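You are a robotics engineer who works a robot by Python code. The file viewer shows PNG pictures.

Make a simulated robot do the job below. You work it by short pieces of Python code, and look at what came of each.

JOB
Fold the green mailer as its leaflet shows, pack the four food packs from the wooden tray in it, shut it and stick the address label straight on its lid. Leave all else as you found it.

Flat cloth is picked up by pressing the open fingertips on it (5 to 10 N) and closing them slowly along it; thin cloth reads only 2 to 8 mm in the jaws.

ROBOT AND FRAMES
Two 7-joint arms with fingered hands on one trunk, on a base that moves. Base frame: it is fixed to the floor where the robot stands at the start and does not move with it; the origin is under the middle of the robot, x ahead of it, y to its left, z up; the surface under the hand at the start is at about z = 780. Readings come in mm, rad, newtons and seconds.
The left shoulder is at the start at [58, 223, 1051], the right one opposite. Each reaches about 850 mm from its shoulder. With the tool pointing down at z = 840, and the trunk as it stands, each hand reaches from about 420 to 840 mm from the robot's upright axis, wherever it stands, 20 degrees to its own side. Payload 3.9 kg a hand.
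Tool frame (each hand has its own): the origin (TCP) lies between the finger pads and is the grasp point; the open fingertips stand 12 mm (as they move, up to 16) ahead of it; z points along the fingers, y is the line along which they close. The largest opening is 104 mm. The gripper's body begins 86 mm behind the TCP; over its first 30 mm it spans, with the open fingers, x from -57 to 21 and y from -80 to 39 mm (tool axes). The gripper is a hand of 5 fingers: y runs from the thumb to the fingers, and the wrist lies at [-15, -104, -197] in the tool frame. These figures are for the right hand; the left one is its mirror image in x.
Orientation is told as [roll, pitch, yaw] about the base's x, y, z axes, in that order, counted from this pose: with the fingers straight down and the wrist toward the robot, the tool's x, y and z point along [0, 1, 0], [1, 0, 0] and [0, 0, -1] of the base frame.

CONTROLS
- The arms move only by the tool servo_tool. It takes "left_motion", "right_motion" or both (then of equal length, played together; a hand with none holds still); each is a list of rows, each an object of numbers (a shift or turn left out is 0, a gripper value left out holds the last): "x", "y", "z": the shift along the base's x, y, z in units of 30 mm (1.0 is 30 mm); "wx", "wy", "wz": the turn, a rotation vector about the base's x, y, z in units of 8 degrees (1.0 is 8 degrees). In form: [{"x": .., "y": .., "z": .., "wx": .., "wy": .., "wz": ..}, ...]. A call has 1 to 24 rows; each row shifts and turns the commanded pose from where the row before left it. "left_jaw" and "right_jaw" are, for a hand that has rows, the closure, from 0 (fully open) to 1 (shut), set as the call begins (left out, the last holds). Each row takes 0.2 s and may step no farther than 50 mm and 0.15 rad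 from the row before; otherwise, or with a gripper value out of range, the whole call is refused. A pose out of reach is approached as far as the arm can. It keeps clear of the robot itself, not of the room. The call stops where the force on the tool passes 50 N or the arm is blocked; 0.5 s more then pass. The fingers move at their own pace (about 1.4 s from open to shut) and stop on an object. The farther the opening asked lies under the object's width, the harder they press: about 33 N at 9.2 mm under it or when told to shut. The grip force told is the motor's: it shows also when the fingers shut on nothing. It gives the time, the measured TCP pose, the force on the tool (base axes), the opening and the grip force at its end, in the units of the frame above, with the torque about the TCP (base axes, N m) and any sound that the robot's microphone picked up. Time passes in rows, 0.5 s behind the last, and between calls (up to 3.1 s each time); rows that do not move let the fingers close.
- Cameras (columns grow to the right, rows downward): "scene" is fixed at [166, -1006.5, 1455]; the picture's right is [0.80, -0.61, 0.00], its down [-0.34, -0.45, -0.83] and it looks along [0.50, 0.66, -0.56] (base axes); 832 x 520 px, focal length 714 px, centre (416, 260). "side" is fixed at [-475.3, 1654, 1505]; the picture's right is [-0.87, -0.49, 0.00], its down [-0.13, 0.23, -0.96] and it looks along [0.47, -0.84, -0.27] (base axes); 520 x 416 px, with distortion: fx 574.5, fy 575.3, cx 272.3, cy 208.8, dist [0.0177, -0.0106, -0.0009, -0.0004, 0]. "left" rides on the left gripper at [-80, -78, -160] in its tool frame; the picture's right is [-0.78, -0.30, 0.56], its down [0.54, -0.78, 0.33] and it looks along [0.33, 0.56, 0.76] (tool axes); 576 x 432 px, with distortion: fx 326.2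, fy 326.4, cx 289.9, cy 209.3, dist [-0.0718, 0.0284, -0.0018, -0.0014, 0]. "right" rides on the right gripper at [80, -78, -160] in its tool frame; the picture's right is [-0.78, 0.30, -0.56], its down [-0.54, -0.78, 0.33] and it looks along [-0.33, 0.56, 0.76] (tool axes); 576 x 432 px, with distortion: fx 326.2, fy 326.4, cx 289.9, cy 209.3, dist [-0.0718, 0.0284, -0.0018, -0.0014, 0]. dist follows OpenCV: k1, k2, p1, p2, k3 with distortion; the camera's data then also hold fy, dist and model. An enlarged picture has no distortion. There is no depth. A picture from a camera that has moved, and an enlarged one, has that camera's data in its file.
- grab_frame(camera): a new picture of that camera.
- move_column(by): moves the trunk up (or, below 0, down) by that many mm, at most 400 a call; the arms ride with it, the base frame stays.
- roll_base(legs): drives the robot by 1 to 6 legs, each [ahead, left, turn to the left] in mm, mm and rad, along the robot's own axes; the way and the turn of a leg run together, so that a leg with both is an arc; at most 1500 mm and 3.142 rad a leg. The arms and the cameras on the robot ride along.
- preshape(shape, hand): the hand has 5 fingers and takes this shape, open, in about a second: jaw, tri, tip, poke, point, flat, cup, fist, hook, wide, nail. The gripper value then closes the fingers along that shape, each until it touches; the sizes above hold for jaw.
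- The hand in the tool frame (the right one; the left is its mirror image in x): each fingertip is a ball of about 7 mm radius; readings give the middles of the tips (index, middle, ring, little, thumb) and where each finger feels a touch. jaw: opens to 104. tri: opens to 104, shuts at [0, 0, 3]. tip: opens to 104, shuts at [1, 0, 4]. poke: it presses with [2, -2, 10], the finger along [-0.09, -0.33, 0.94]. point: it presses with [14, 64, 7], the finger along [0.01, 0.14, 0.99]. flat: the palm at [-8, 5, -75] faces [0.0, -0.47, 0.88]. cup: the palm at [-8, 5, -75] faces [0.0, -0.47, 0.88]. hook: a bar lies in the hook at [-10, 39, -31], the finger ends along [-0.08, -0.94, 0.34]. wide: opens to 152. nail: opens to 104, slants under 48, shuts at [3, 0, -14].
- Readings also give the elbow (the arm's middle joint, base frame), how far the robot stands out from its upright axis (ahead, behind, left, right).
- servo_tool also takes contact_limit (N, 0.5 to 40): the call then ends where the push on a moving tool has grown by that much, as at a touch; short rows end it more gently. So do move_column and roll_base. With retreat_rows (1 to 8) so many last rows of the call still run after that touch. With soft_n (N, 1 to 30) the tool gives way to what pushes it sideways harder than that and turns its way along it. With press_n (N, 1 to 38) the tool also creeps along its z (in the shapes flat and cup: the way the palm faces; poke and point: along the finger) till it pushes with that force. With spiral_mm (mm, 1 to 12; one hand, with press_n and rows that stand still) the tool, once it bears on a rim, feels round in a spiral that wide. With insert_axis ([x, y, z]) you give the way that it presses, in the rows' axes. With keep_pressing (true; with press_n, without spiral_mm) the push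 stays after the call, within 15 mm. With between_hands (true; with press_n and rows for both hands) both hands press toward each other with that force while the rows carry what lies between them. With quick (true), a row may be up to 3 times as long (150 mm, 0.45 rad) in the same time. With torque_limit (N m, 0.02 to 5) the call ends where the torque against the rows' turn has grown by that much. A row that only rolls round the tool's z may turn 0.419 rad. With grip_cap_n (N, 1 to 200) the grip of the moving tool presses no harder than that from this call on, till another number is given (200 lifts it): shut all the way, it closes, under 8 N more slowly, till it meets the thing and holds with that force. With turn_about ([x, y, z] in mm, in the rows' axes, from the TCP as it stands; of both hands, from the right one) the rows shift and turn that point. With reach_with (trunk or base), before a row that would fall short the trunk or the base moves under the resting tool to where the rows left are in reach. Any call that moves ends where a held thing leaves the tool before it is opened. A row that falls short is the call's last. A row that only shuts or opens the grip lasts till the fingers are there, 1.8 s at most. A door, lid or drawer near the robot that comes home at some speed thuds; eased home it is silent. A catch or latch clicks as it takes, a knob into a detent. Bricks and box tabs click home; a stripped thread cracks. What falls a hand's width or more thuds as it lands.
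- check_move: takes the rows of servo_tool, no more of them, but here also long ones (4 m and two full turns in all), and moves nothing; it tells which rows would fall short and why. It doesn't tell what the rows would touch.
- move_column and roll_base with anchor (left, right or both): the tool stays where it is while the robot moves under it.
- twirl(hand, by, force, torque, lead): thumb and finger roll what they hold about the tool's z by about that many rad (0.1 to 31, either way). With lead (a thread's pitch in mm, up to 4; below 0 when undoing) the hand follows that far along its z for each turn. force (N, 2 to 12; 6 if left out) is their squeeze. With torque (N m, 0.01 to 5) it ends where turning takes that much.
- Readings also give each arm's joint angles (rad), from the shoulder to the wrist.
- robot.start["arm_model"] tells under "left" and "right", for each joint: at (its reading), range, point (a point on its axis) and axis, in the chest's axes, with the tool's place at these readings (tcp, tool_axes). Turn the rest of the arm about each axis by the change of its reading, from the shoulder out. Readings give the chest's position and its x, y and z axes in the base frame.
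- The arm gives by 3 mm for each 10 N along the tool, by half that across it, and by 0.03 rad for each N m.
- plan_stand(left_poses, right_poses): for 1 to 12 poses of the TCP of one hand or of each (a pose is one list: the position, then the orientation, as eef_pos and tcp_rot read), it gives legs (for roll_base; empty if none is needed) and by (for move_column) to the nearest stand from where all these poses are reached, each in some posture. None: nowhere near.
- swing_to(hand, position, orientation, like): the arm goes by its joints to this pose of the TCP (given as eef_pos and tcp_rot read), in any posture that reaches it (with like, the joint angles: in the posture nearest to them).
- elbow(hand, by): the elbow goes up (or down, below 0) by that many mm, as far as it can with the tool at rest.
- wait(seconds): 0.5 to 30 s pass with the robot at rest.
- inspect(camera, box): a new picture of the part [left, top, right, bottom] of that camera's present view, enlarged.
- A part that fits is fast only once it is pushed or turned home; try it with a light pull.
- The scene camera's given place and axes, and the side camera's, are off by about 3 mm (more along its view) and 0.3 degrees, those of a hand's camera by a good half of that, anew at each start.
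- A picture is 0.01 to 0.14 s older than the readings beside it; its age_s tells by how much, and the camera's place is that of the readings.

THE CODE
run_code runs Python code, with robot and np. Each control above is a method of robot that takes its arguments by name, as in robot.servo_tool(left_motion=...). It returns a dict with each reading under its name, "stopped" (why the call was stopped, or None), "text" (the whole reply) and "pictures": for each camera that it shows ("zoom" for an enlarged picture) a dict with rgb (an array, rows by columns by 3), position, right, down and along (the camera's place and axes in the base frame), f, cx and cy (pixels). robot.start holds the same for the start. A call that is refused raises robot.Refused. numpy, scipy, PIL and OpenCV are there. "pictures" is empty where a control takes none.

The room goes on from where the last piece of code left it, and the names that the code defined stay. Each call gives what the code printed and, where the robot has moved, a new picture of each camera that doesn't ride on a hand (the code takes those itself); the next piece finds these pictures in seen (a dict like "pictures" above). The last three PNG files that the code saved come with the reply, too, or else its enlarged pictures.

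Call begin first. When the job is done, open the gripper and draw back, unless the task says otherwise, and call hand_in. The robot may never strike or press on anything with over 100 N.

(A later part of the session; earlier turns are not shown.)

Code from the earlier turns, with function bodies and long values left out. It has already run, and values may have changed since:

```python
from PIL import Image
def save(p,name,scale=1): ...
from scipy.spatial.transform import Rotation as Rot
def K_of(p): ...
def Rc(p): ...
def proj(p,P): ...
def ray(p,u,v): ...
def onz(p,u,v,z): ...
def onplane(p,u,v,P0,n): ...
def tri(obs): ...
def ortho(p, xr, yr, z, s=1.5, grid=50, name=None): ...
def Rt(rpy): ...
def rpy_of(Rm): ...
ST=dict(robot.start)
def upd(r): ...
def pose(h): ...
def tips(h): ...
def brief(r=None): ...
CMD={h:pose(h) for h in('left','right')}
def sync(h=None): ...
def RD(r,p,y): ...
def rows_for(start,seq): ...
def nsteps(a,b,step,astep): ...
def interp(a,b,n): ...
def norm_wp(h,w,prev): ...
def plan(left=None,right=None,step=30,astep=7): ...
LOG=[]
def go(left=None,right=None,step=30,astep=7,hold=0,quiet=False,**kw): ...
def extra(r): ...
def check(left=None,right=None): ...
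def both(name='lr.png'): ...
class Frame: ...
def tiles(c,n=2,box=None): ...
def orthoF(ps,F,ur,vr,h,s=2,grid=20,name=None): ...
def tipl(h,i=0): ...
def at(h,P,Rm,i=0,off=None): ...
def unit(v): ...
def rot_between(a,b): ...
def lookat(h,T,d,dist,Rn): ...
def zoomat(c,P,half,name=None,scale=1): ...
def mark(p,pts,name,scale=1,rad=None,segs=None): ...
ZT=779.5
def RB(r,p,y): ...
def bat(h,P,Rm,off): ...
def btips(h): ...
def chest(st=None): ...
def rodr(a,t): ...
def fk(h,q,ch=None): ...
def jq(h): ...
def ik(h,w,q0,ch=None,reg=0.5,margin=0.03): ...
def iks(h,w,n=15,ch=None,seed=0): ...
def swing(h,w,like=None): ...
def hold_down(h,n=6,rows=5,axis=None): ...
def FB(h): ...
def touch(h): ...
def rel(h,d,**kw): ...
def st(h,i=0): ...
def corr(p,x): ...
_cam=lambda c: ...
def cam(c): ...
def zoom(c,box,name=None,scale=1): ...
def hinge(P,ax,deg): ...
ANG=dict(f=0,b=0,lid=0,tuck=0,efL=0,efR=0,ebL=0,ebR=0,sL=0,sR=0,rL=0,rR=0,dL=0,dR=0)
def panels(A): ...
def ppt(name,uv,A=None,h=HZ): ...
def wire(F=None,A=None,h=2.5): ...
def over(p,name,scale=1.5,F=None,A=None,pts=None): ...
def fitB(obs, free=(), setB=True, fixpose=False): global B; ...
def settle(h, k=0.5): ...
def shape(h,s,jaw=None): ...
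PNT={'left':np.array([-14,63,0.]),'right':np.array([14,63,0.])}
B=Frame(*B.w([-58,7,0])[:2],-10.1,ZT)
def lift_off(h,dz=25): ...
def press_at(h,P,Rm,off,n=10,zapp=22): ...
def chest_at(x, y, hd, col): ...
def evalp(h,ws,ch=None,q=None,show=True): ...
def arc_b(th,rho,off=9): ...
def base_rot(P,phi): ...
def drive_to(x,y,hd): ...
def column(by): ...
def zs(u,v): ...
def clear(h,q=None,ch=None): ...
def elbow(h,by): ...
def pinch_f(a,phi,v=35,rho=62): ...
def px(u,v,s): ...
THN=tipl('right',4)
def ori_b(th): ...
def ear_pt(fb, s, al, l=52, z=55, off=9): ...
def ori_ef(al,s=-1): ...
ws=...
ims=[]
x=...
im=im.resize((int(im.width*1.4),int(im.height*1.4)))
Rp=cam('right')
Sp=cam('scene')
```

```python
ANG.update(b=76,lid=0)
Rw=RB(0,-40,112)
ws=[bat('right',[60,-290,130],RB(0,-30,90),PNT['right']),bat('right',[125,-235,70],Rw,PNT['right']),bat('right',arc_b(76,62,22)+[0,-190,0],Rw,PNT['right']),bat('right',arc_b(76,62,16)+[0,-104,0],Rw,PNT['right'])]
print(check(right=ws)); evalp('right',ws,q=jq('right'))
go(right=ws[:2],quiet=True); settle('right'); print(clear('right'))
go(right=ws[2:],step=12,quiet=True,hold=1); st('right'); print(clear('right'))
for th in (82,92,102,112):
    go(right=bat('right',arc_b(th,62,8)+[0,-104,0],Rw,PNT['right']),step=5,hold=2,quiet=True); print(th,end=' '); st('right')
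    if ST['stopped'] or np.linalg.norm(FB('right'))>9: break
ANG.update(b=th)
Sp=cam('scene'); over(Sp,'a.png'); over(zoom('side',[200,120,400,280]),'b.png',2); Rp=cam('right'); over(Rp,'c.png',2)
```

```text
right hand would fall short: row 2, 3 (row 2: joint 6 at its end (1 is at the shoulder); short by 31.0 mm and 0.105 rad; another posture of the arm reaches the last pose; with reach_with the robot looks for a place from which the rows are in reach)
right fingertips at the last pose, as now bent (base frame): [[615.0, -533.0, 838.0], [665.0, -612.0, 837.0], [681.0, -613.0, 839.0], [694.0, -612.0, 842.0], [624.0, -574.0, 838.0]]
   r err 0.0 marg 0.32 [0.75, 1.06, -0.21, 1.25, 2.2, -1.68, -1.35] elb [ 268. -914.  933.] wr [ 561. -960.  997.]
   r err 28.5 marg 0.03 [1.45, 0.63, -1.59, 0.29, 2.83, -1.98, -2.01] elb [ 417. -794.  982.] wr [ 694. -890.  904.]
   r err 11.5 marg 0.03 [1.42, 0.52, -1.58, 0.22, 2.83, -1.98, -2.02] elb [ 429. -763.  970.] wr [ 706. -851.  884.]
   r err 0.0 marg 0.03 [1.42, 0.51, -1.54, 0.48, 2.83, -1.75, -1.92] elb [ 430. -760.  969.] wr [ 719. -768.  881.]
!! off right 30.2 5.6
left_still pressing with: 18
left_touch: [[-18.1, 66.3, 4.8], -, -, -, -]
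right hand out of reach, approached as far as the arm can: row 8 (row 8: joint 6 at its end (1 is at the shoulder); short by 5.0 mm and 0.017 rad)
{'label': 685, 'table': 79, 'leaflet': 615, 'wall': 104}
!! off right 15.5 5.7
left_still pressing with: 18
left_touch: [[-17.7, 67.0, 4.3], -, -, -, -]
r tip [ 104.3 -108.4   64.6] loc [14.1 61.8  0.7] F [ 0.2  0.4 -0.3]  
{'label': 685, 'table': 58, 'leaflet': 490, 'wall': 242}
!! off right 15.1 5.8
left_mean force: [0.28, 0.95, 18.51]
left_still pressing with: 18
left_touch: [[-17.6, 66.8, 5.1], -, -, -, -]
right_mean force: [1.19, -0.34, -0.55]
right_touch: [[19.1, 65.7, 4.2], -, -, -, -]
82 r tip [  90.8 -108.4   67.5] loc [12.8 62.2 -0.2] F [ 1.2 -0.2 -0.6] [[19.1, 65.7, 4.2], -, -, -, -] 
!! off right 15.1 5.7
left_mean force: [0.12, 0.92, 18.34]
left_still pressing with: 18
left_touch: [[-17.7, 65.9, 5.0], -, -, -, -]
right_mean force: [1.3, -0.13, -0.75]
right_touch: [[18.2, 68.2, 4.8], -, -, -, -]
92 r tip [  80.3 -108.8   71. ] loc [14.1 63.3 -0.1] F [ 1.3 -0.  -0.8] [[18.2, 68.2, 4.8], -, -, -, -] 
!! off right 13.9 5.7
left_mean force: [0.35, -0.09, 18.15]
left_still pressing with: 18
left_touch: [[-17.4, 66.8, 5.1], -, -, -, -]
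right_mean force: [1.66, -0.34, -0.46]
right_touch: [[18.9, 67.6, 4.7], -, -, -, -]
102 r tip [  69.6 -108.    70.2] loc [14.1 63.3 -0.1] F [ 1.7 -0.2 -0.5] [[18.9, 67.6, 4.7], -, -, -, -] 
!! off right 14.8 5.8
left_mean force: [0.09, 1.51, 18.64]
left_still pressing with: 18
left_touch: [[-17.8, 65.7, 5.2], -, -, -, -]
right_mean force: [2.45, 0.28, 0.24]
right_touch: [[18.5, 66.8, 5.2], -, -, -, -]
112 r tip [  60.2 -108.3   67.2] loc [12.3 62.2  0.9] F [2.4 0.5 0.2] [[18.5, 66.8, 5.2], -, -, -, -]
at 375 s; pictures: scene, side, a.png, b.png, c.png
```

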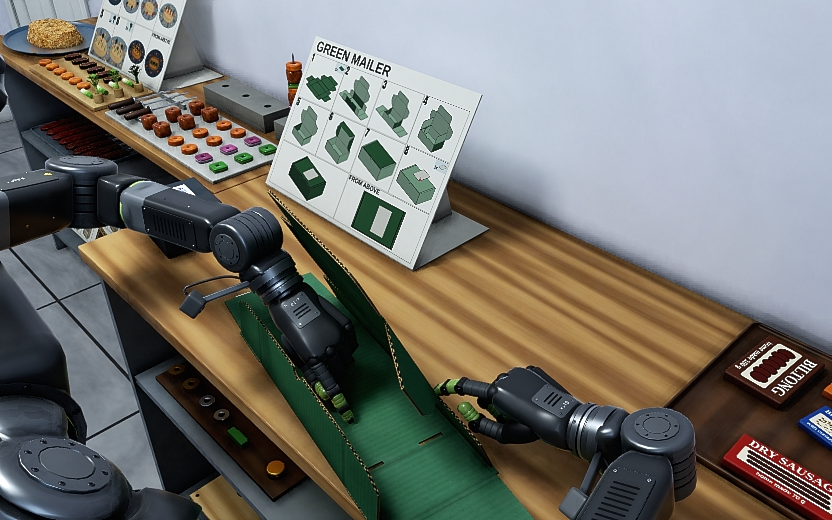

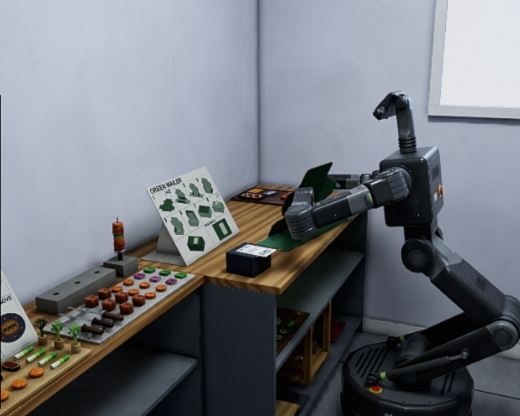

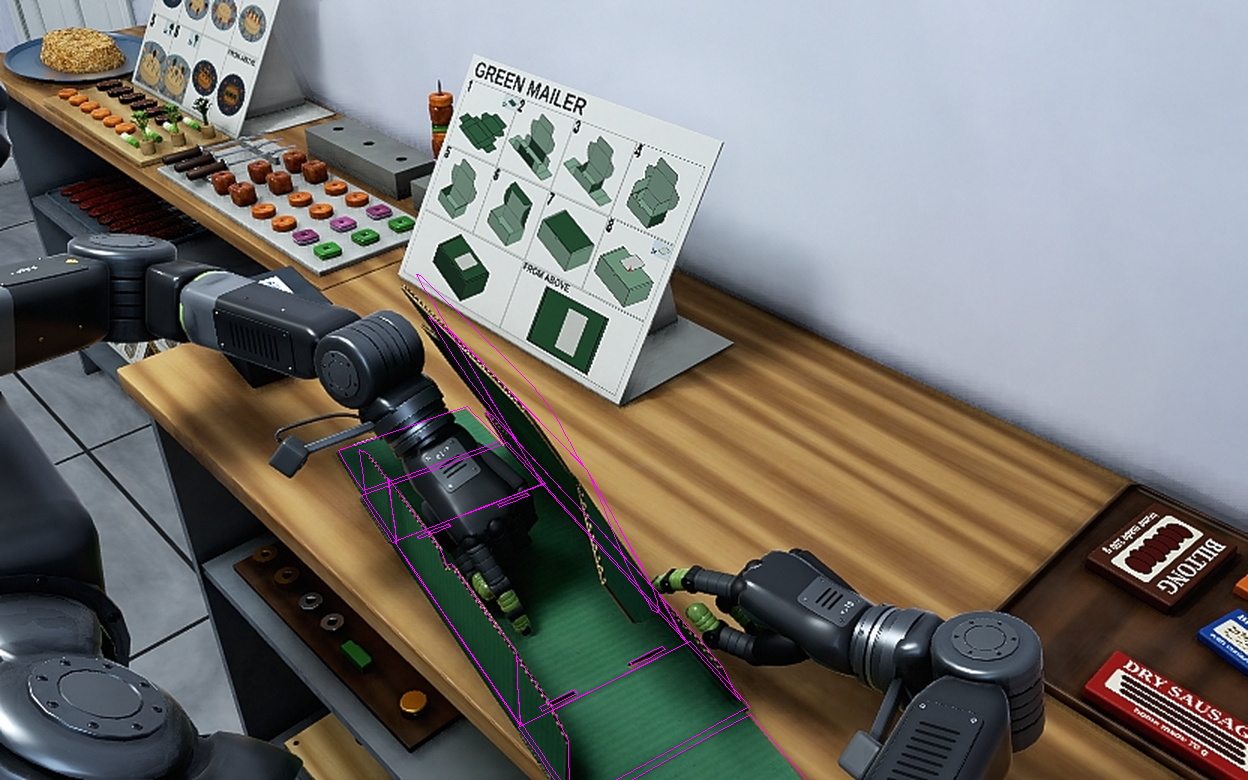

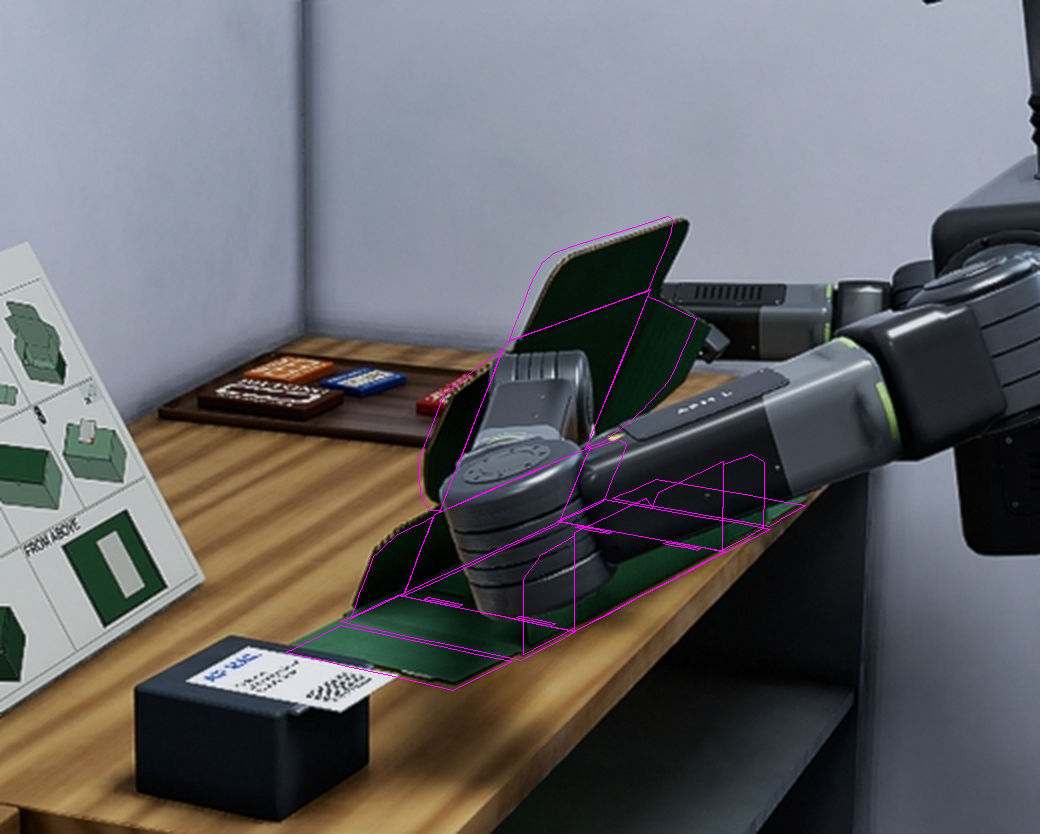

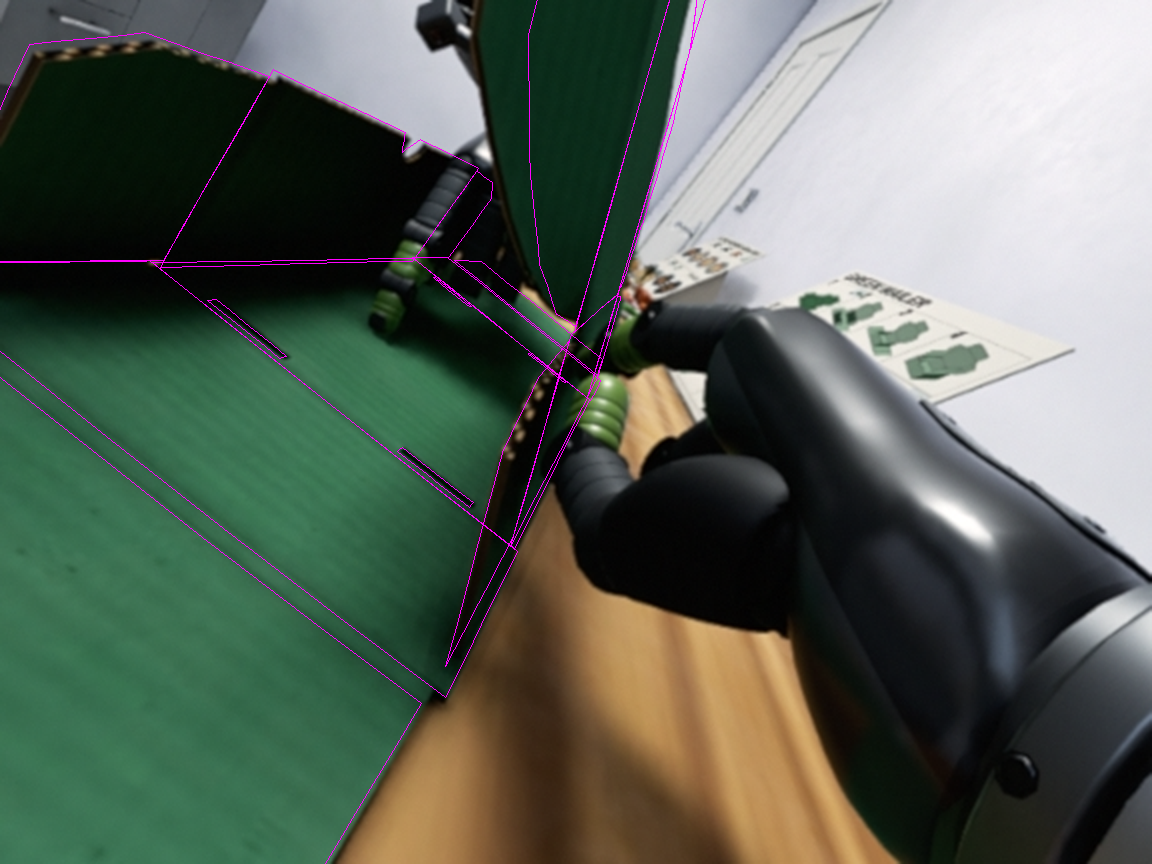

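```python
sync('right')
class Halt(Exception): pass
def go(left=None,right=None,step=30,astep=7,hold=0,quiet=True,strict=True,**kw):
    seq=plan(left,right,step,astep)
    for h in seq: seq[h]+= [seq[h][-1]]*hold
    n=len(next(iter(seq.values())))
    for i in range(0,n,24):
        args={h+'_motion':rows_for(CMD[h],seq[h][i:i+24]) for h in seq}
        if strict and not kw.get('press_n') and n-hold>1:
            c=robot.check_move(**args)['text']
            if 'would fall short' in c: print(c); raise Halt('short')
        r=upd(robot.servo_tool(**args,**kw)); LOG.append(r['text'])
        for h in seq: CMD[h]=seq[h][i:i+24][-1]
        bad=False
        if r['stopped'] or 'out of reach' in r['text']:
            for h in seq: sync(h)
            bad=True
            if 'changed by as much' not in (r['stopped'] or ''):
                print(extra(r)); brief()
                if strict: raise Halt('stopped')
        else:
            for h in seq:
                e=np.linalg.norm(pose(h)[0]-CMD[h][0]); ea=np.degrees(Rot.from_matrix(pose(h)[1]@CMD[h][1].T).magnitude())
                if (e>6 or ea>3) and not kw.get('press_n'): print('!! off',h,round(e,1),round(ea,1))
                elif np.linalg.norm(r[h+'_wrist_force'])<1.5 and not touch(h):
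                    CMD[h]=(CMD[h][0]+0.2*(pose(h)[0]-CMD[h][0]),CMD[h][1])
        if bad: break
    if not quiet: brief(); print(extra(r))
    return r
def st(h,i=0): print(h[0],'tip',btips(h)[i],'F',FB(h),touch(h), ' | '.join(l[:60] for l in extra(ST).split('\n') if not l.startswith(('left_','right_'))))
for k in range(3):
    upd(robot.wait(seconds=7)); st('right')
Rw=CMD['right'][1]; pt=tipl('right')
for th in (102,94,86,76):
    go(right=bat('right',arc_b(th,66,8)+[0,-108,0],Rw,pt),step=4,hold=2); print(th,end=' '); st('right')
upd(robot.wait(seconds=4))
ANG.update(b=88,dR=32)
Sp=cam('scene'); over(Sp,'a.png')
```

```text
r tip [  59.  -108.8   66.6] F [1.6 0.  0.8] [[18.8, 66.5, 4.7], -, -, -, -] 
r tip [  57.3 -109.8   69.1] F [ 1.3 -0.   0.8] [[19.1, 66.8, 4.9], -, -, -, -] 
r tip [  56.2 -109.8   69.3] F [1.5 0.  0.7] [[18.5, 67.0, 4.2], -, -, -, -] 
102 r tip [  73.3 -107.5   66.7] F [ 0.8 -0.1  0.4] [[18.2, 67.0, 5.0], -, -, -, -] 
94 r tip [  81.5 -106.3   67.8] F [-0.1 -0.2  0.2]  
86 r tip [  92.2 -107.4   67.1] F [ 0.2  0.1 -0.1]  
76 r tip [ 102.7 -107.3   64.6] F [-0.  -0.1  0.2]
at 406 s; pictures: scene, side, a.png
```

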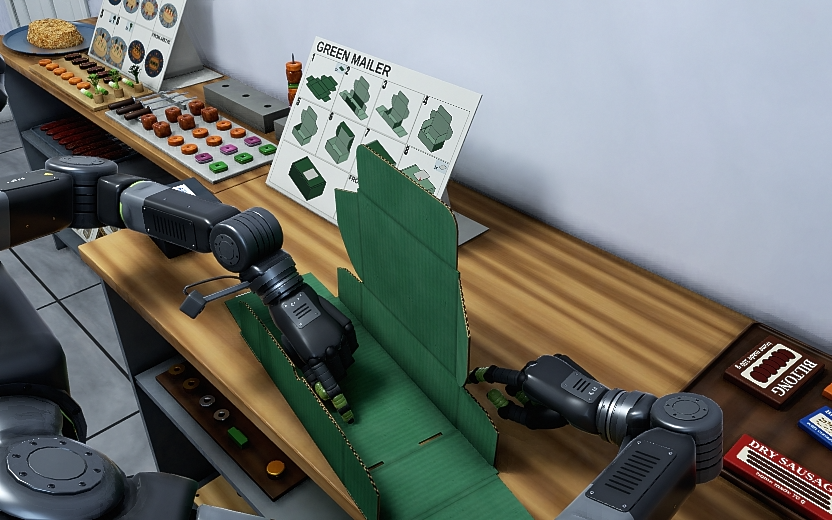

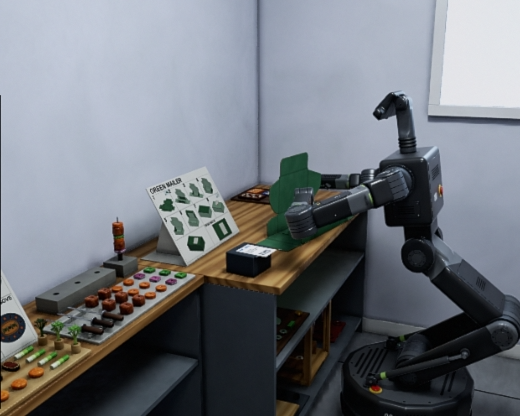

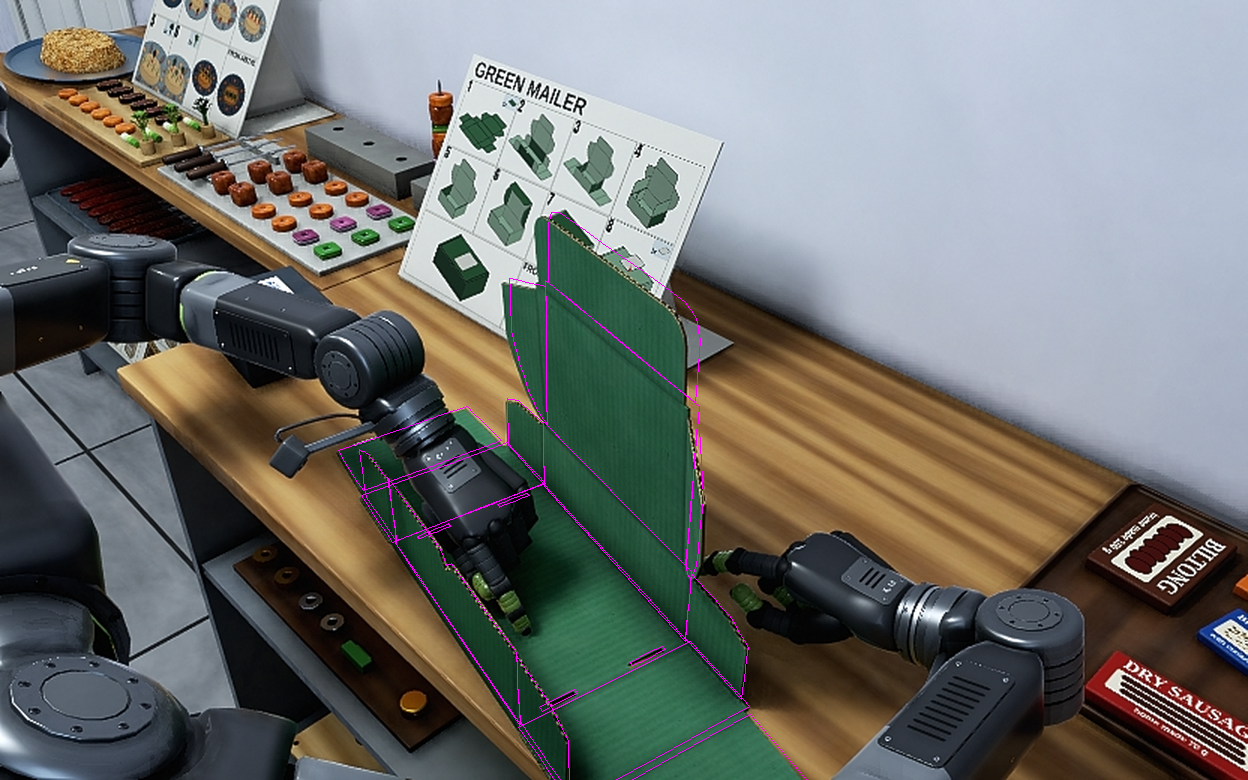

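```python
ANG.update(b=90)
def ori_eb(al,s=-1): return RB(0,np.interp(al,[0,115],[-35,-30]),-s*np.interp(al,[0,60,115],[98,85,68]))
go(right=bat('right',[104,-165,60],RB(0,-35,104),PNT['right']),step=15); st('right')
go(right=bat('right',ear_pt(1,-1,0,off=15),ori_eb(0),PNT['right']),step=15); st('right')
for al in (15,35,55,75,95,116):
    go(right=bat('right',ear_pt(1,-1,al,off=8),ori_eb(al),PNT['right']),step=6,hold=2); print(al,end=' '); st('right')
    if np.linalg.norm(FB('right'))>6: break
ANG.update(ebR=al)
Sp=cam('scene'); over(Sp,'a.png'); Rp=cam('right'); over(Rp,'c.png',2); print(clear('right'))
```

```text
r tip [ 103.3 -165.7   59.6] F [-0.1  0.3  0.2]  
r tip [  95.4 -173.8   55. ] F [ 0.1 -0.5 -0.5]  
15 r tip [  73.4 -171.9   54.5] F [ 0.6 -0.4 -0.3] [[18.4, 68.3, 5.0], -, -, -, -] 
35 r tip [  61.5 -170.7   53.6] F [ 7.2 -3.6  0.9] [[15.6, 65.8, 6.1], -, -, -, -] 
{'label': 688, 'table': 67, 'leaflet': 582, 'wall': 150}
at 412 s; pictures: scene, side, a.png, c.png
```

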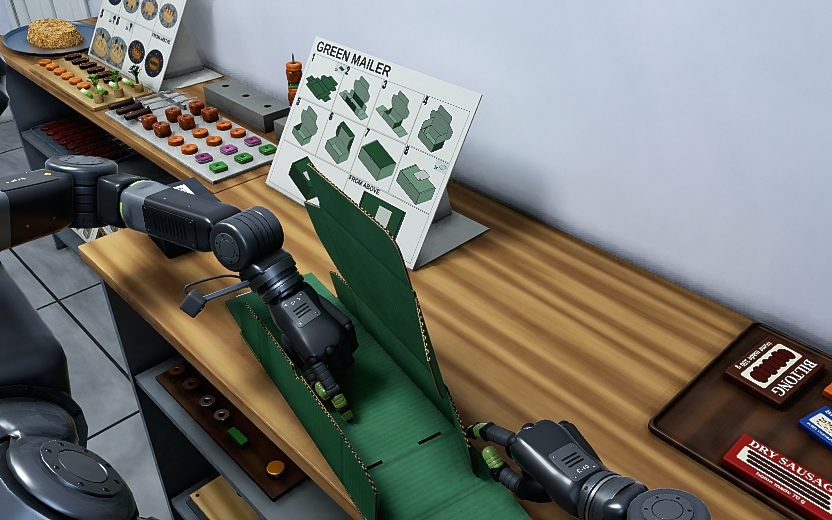

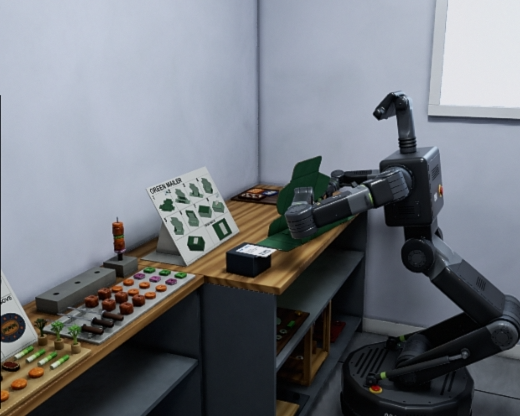

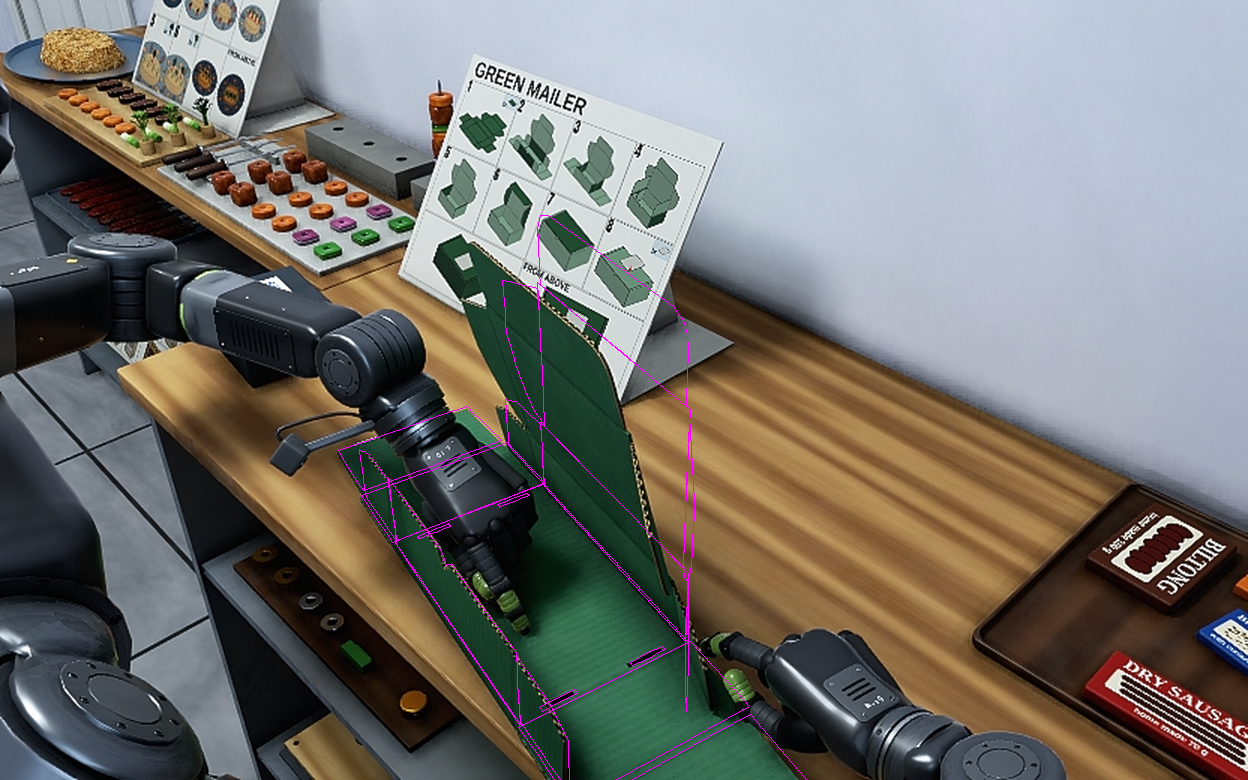

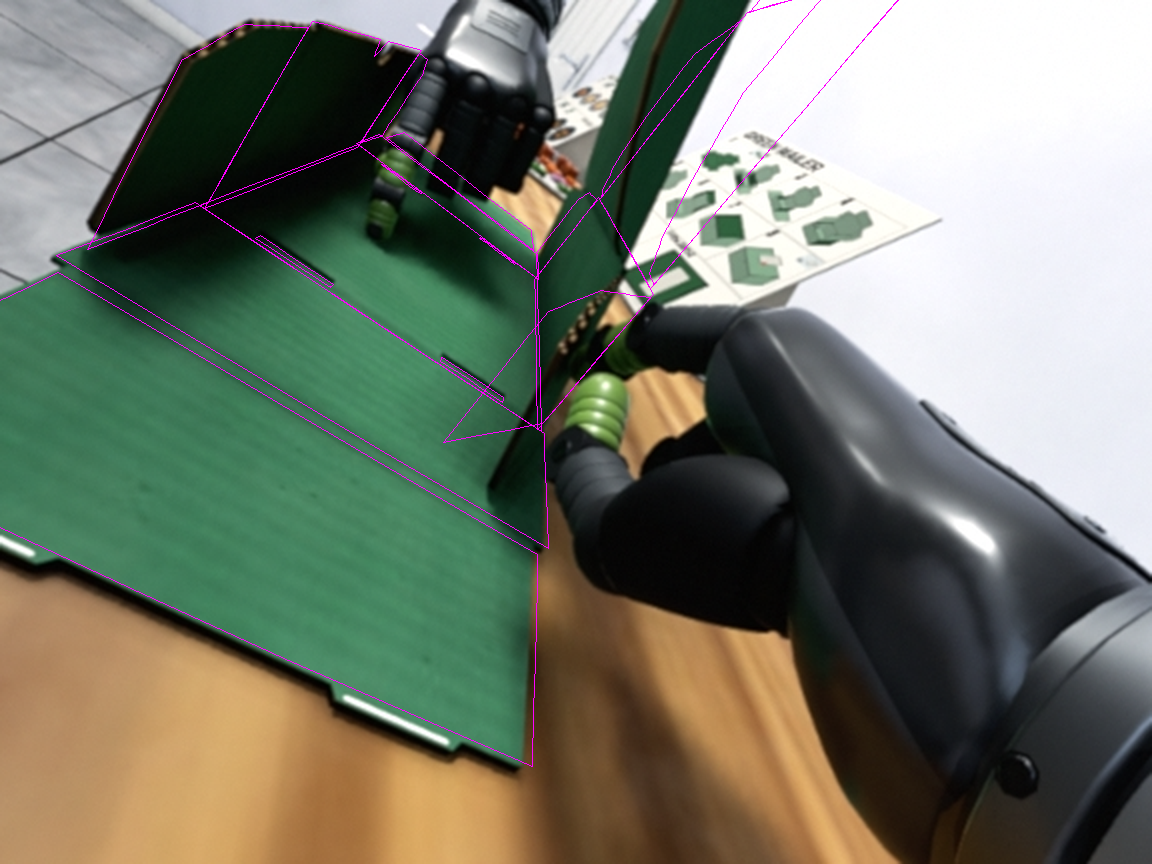

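```python
def ori_eb(al,s=-1): return RB(0,np.interp(al,[0,116],[-24,-22]),-s*np.interp(al,[0,60,116],[98,85,62]))
go(right=bat('right',ear_pt(1,-1,0,off=12),RB(0,-35,98),PNT['right']),step=8); st('right')
go(right=bat('right',ear_pt(1,-1,0,l=64,z=16,off=12),ori_eb(0),PNT['right']),step=10,hold=4); st('right')
for al in (10,22,35,55,75,95,116):
    go(right=bat('right',ear_pt(1,-1,al,l=63,z=15+al/30,off=8),ori_eb(al),PNT['right']),step=6,hold=2); print(al,end=' '); st('right')
    if np.linalg.norm(FB('right'))>5: break
ANG.update(ebR=al)
Sp=cam('scene'); over(Sp,'a.png'); Rp=cam('right'); over(Rp,'c.png',2); print(clear('right'))
```

```text
r tip [  89.2 -171.4   56. ] F [1.2 0.5 0.9]  
r tip [  89.6 -185.2   17.3] F [-0.3 -0.1 -0.1]  
10 r tip [  74.6 -184.1   16.4] F [0.  0.  0.5]  
22 r tip [  63.5 -183.3   16.2] F [ 1.1  0.  -0.5] [[17.5, 68.4, 6.1], -, -, -, -] 
35 r tip [  47.3 -174.3   16.3] F [ 1.1 -0.2 -0.3] [[19.2, 70.2, 5.1], -, -, -, -] 
55 r tip [  32.6 -164.1   15.8] F [ 0.1 -0.3  0.1] [[18.6, 66.9, 6.1], -, -, -, -] 
75 r tip [  19.8 -142.3   17.1] F [ 0.2 -0.8  0.1] [[18.9, 69.5, 5.1], -, -, -, -] 
95 r tip [  13.7 -124.    19.6] F [ 0.  -0.4 -0.1] [[19.3, 68.0, 5.1], -, -, -, -] 
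116 r tip [ 16.5 -98.7  18. ] F [ 0.2 -1.1  0.1] [[10.4, 69.7, 4.9], -, -, -, -] 
{'label': 688, 'table': 78, 'leaflet': 539, 'wall': 126}
at 427 s; pictures: scene, side, a.png, c.png
```

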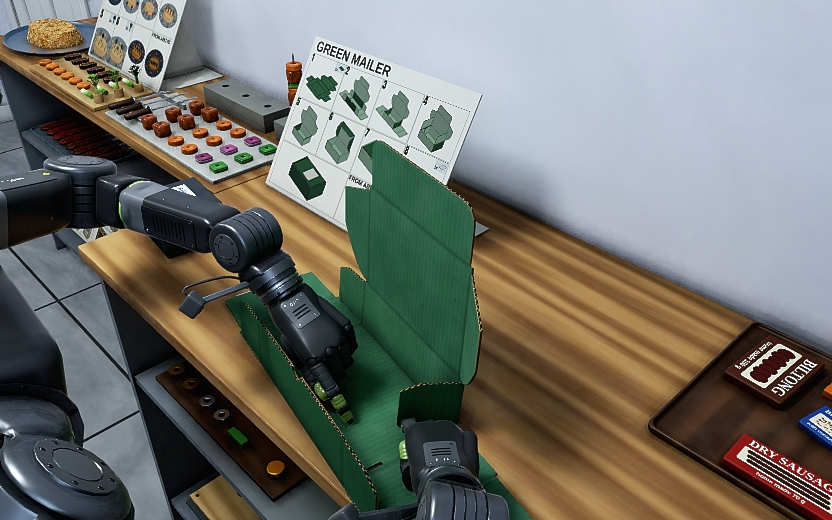

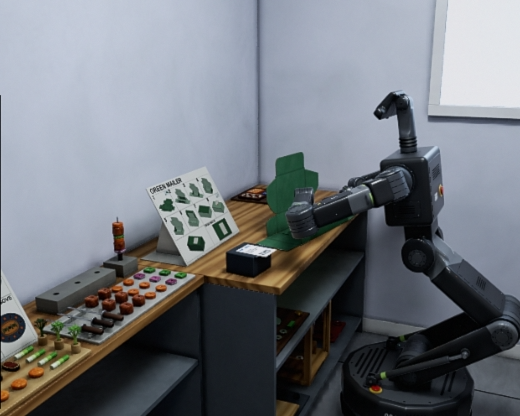

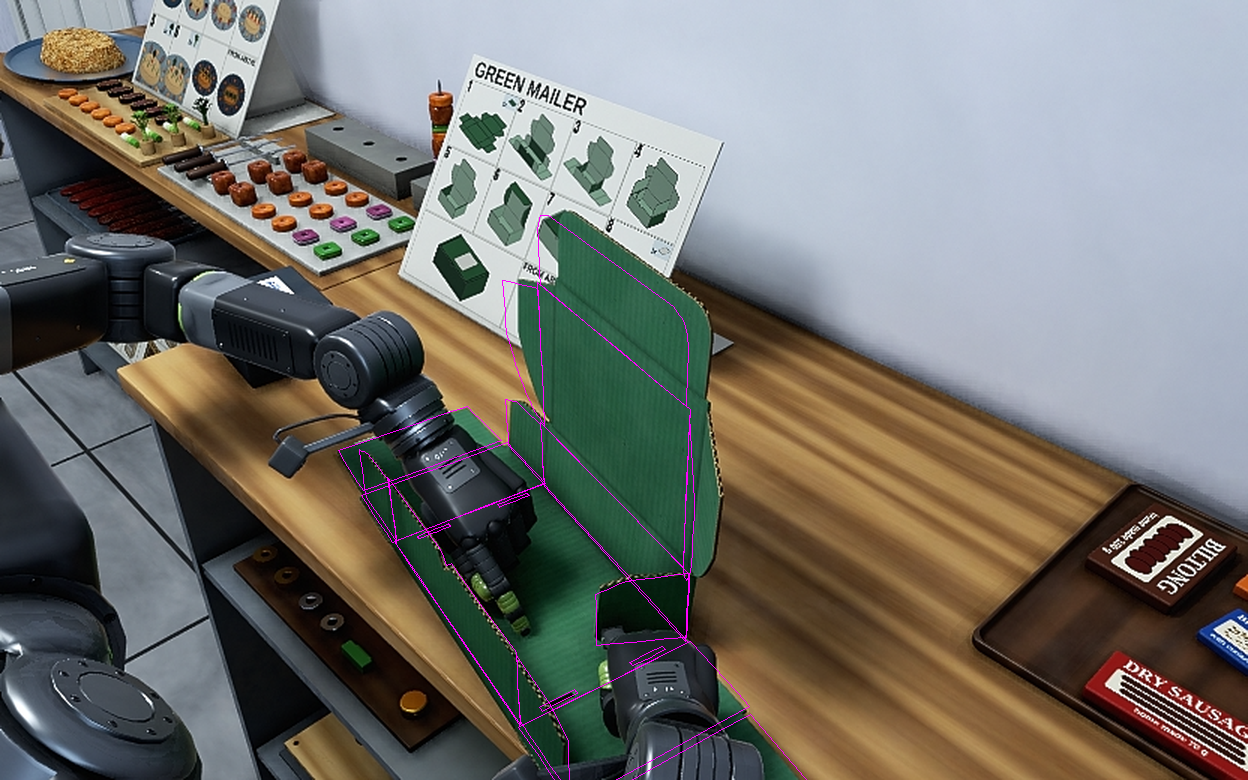

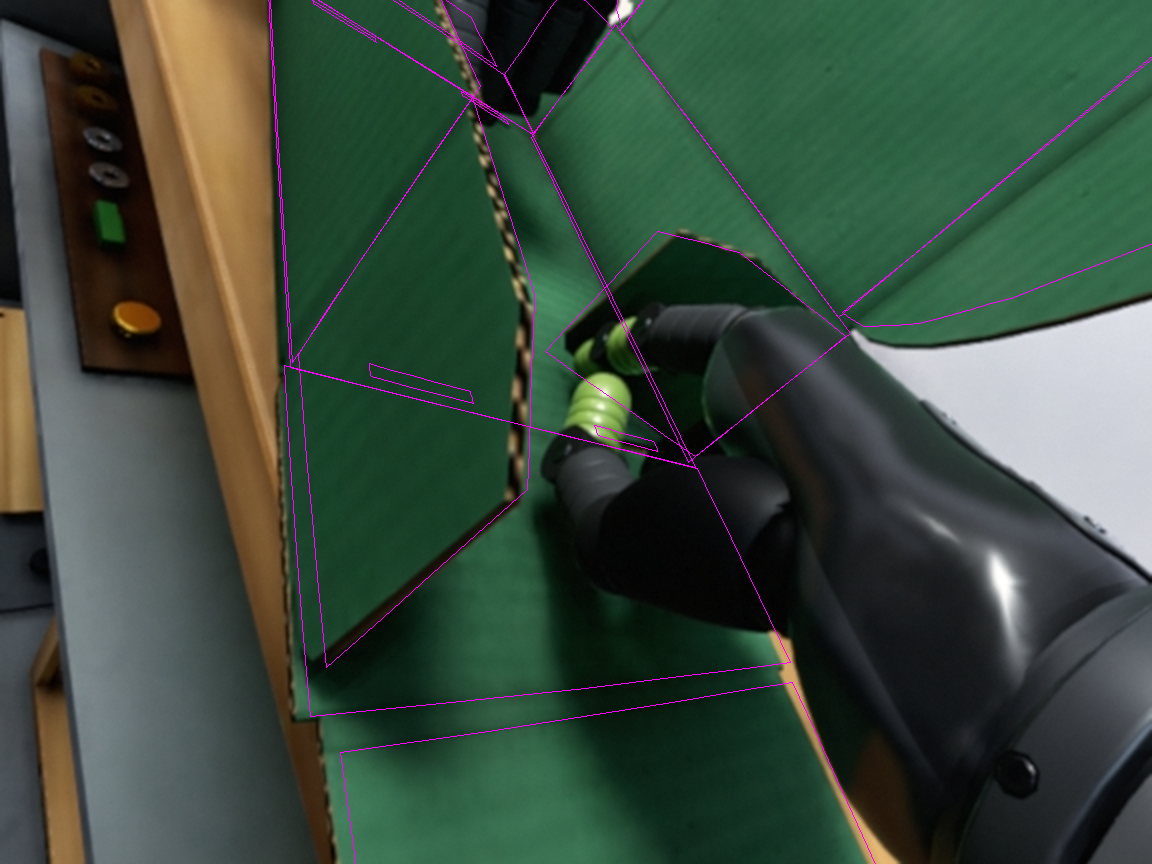

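```python
upd(robot.wait(seconds=16)); st('right')
for al in (104,94,80):
    go(right=bat('right',ear_pt(1,-1,al,l=63,z=18,off=8),ori_eb(al),PNT['right']),step=6,hold=2); print(al,end=' '); st('right')
Re=RB(0,-18,88)
go(right=[bat('right',[10,-215,30],Re,PNT['right']),bat('right',[-20,-225,110],Re,PNT['right'])],step=20)
upd(robot.wait(seconds=2)); ANG.update(ebR=95,b=88)
Sp=cam('scene'); over(Sp,'a.png'); Rp=cam('right'); over(Rp,'c.png',2); print(clear('right'))
ws=[bat('right',[-105,-215,110],Re,PNT['right']),bat('right',ear_pt(-1,-1,0,l=64,z=16,off=20),Re,PNT['right'])]+[bat('right',ear_pt(-1,-1,a,l=63,z=17,off=8),Re,PNT['right']) for a in (30,60,90,116)]
print(check(right=ws)); evalp('right',ws,q=jq('right'))
```

```text
r tip [ 16.6 -98.7  17.9] F [-0.2 -0.5  0. ] [[10.5, 69.3, 4.6], -, -, -, -] 
104 r tip [  13.4 -113.7   17.6] F [-0.1 -0.4  0.1]  
94 r tip [  12.9 -124.8   17.3] F [ 0.1 -0.3  0.2]  
80 r tip [  16.4 -141.3   16.9] F [ 0.3 -0.4 -0.3]  
{'label': 687, 'table': 185, 'leaflet': 657, 'wall': 116}
every row is in reach
right fingertips at the last pose, as now bent (base frame): [[487.0, -519.0, 795.0], [502.0, -605.0, 829.0], [516.0, -611.0, 833.0], [528.0, -613.0, 837.0], [479.0, -557.0, 812.0]]
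   r err 0.0 marg 0.26 [0.95, 1.81, -1.03, 2.15, 2.6, -0.94, -1.46] elb [ 128. -964. 1105.] wr [ 396. -849. 1025.]
   r err 0.0 marg 0.4 [0.83, 1.61, -1.15, 2.11, 2.46, -0.73, -1.53] elb [ 173. -966. 1058.] wr [ 405. -819.  931.]
   r err 0.0 marg 0.48 [0.9, 1.48, -1.11, 1.98, 2.38, -0.82, -1.43] elb [ 201. -961. 1028.] wr [ 450. -817.  932.]
   r err 0.0 marg 0.57 [0.96, 1.38, -1.11, 1.92, 2.29, -0.85, -1.33] elb [ 227. -952. 1007.] wr [ 477. -799.  932.]
   r err 0.0 marg 0.61 [1.01, 1.29, -1.13, 1.91, 2.2, -0.83, -1.21] elb [ 249. -941.  991.] wr [ 492. -770.  932.]
   r err 0.0 marg 0.57 [1.04, 1.23, -1.16, 1.94, 2.12, -0.78, -1.11] elb [ 263. -934.  982.] wr [ 492. -741.  932.]
at 450 s; pictures: scene, side, a.png, c.png
```

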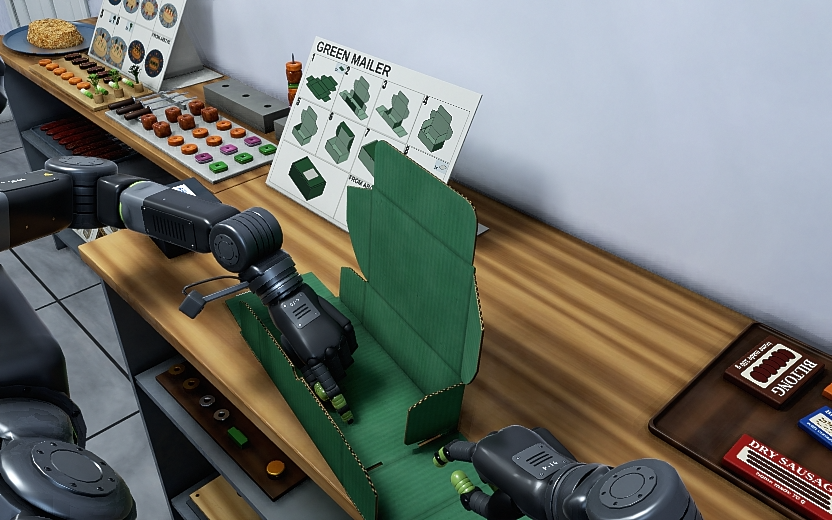

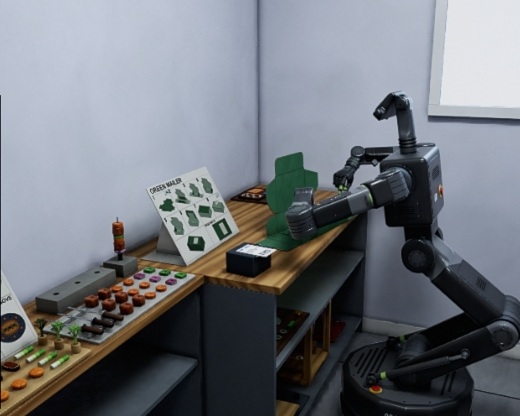

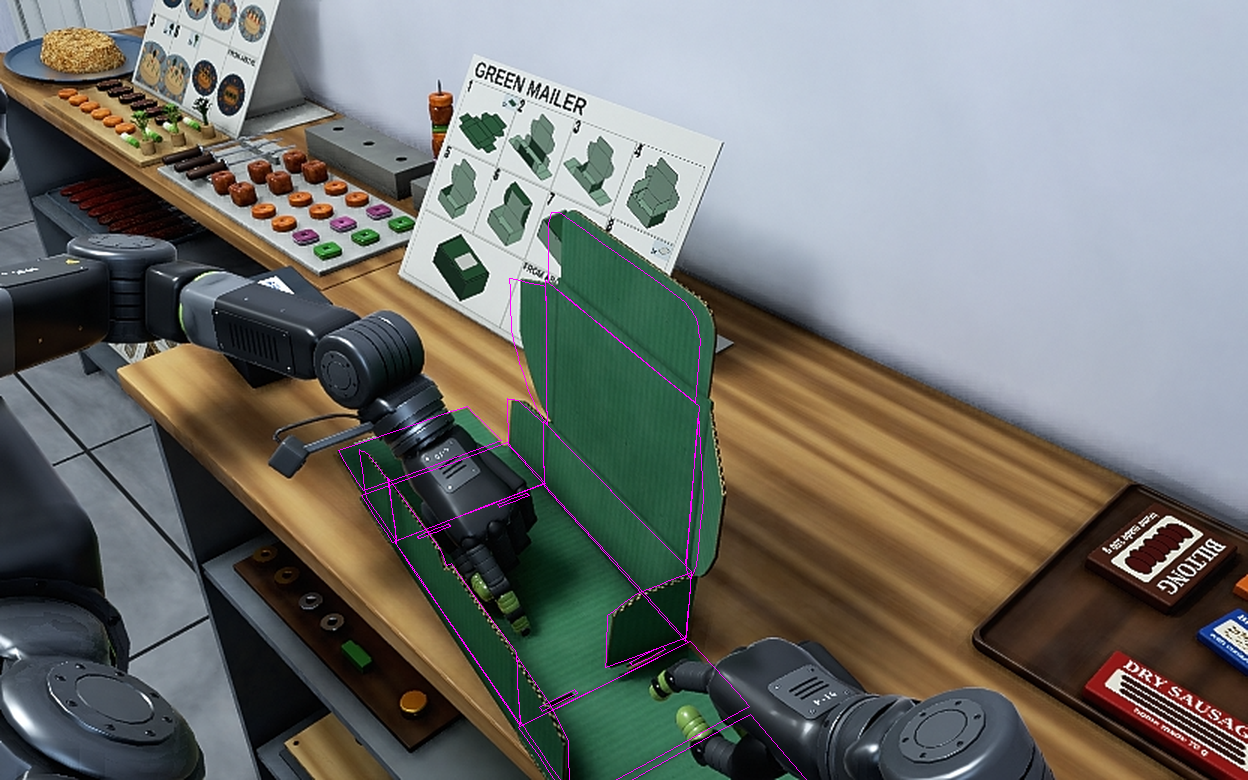

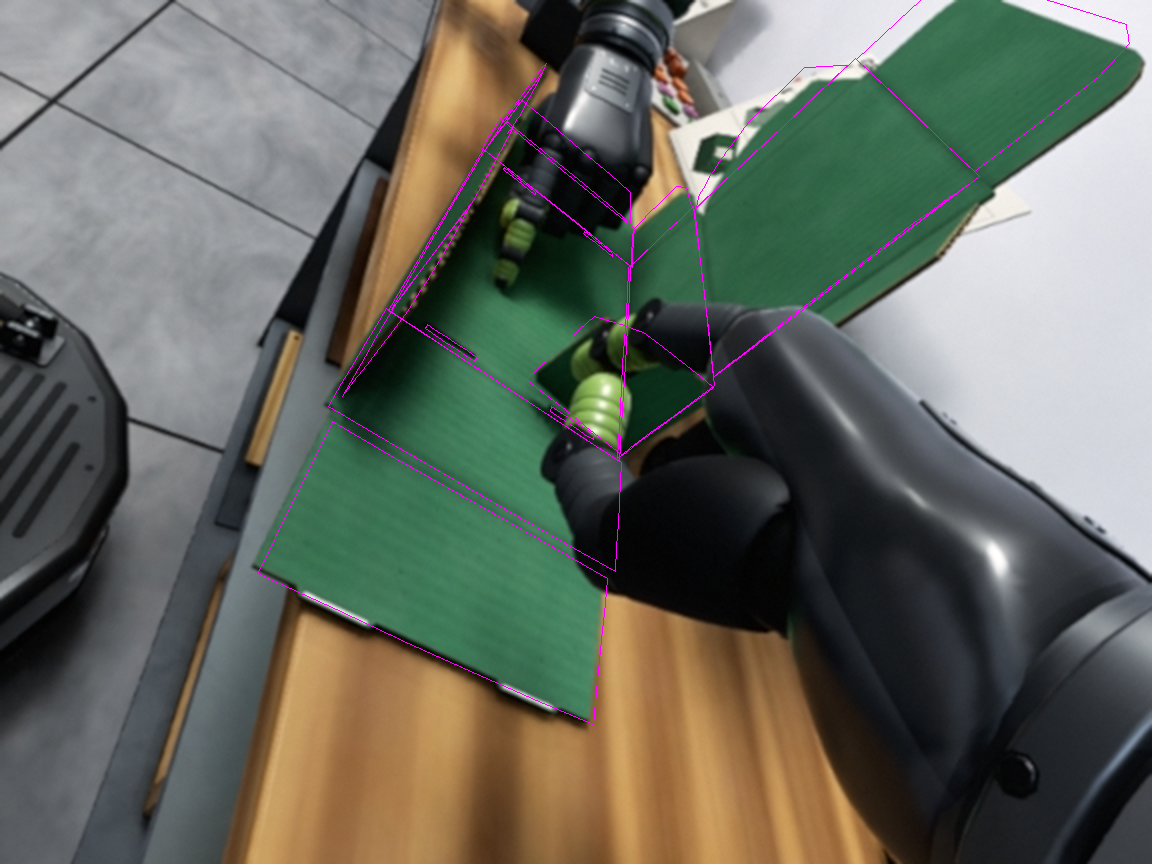

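```python
ANG.update(ebR=96,b=86)
B=Frame(*B.w([-1.5,0,0])[:2],B.deg-0.4,ZT)
Re=RB(0,-18,88)
go(right=bat('right',[-103,-200,110],Re,PNT['right']))
go(right=bat('right',ear_pt(-1,-1,0,l=64,z=17,off=20),Re,PNT['right']),step=15); st('right')
for al in (5,15,30,50,70,92,115):
    go(right=bat('right',ear_pt(-1,-1,al,l=63,z=15+al/30,off=8),Re,PNT['right']),step=6,hold=2); print(al,end=' '); st('right')
    if np.linalg.norm(FB('right'))>5: break
ANG.update(efR=al)
Sp=cam('scene'); over(Sp,'a.png'); Rp=cam('right'); over(Rp,'c.png',2); print(clear('right'))
```

```text
r tip [ -99.9 -186.8   16.7] F [-0.1  1.2 -0.3]  
5 r tip [ -81.6 -185.3   14.3] F [-0.3  0.2  0.1] [[7.9, 64.0, 0.0], -, -, -, -] 
15 r tip [ -71.2 -182.4   13.6] F [-0.7 -0.5 -0. ] [[8.1, 64.4, 2.3], -, -, -, -] 
30 r tip [ -55.3 -179.4   17.1] F [-1.4 -0.3 -0.2] [[10.6, 69.2, 4.6], -, -, -, -] 
50 r tip [ -36.5 -168.8   16.3] F [-2.  -1.   0.1] [[8.7, 68.4, 6.0], -, -, -, -] 
70 r tip [ -22.8 -148.3   17.8] F [-0.4 -1.  -0.1] [[9.1, 71.3, 4.5], -, -, -, -] 
92 r tip [ -16.1 -125.5   16.6] F [-0.1 -1.  -0.2] [[10.0, 69.2, 4.2], -, -, -, -] 
115 r tip [ -19.  -101.    17.7] F [-0.  -0.4 -0.2] [[18.6, 68.1, 4.3], -, -, -, -] 
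{'label': 687, 'table': 94, 'leaflet': 521, 'wall': 136}
at 463 s; pictures: scene, side, a.png, c.png
```

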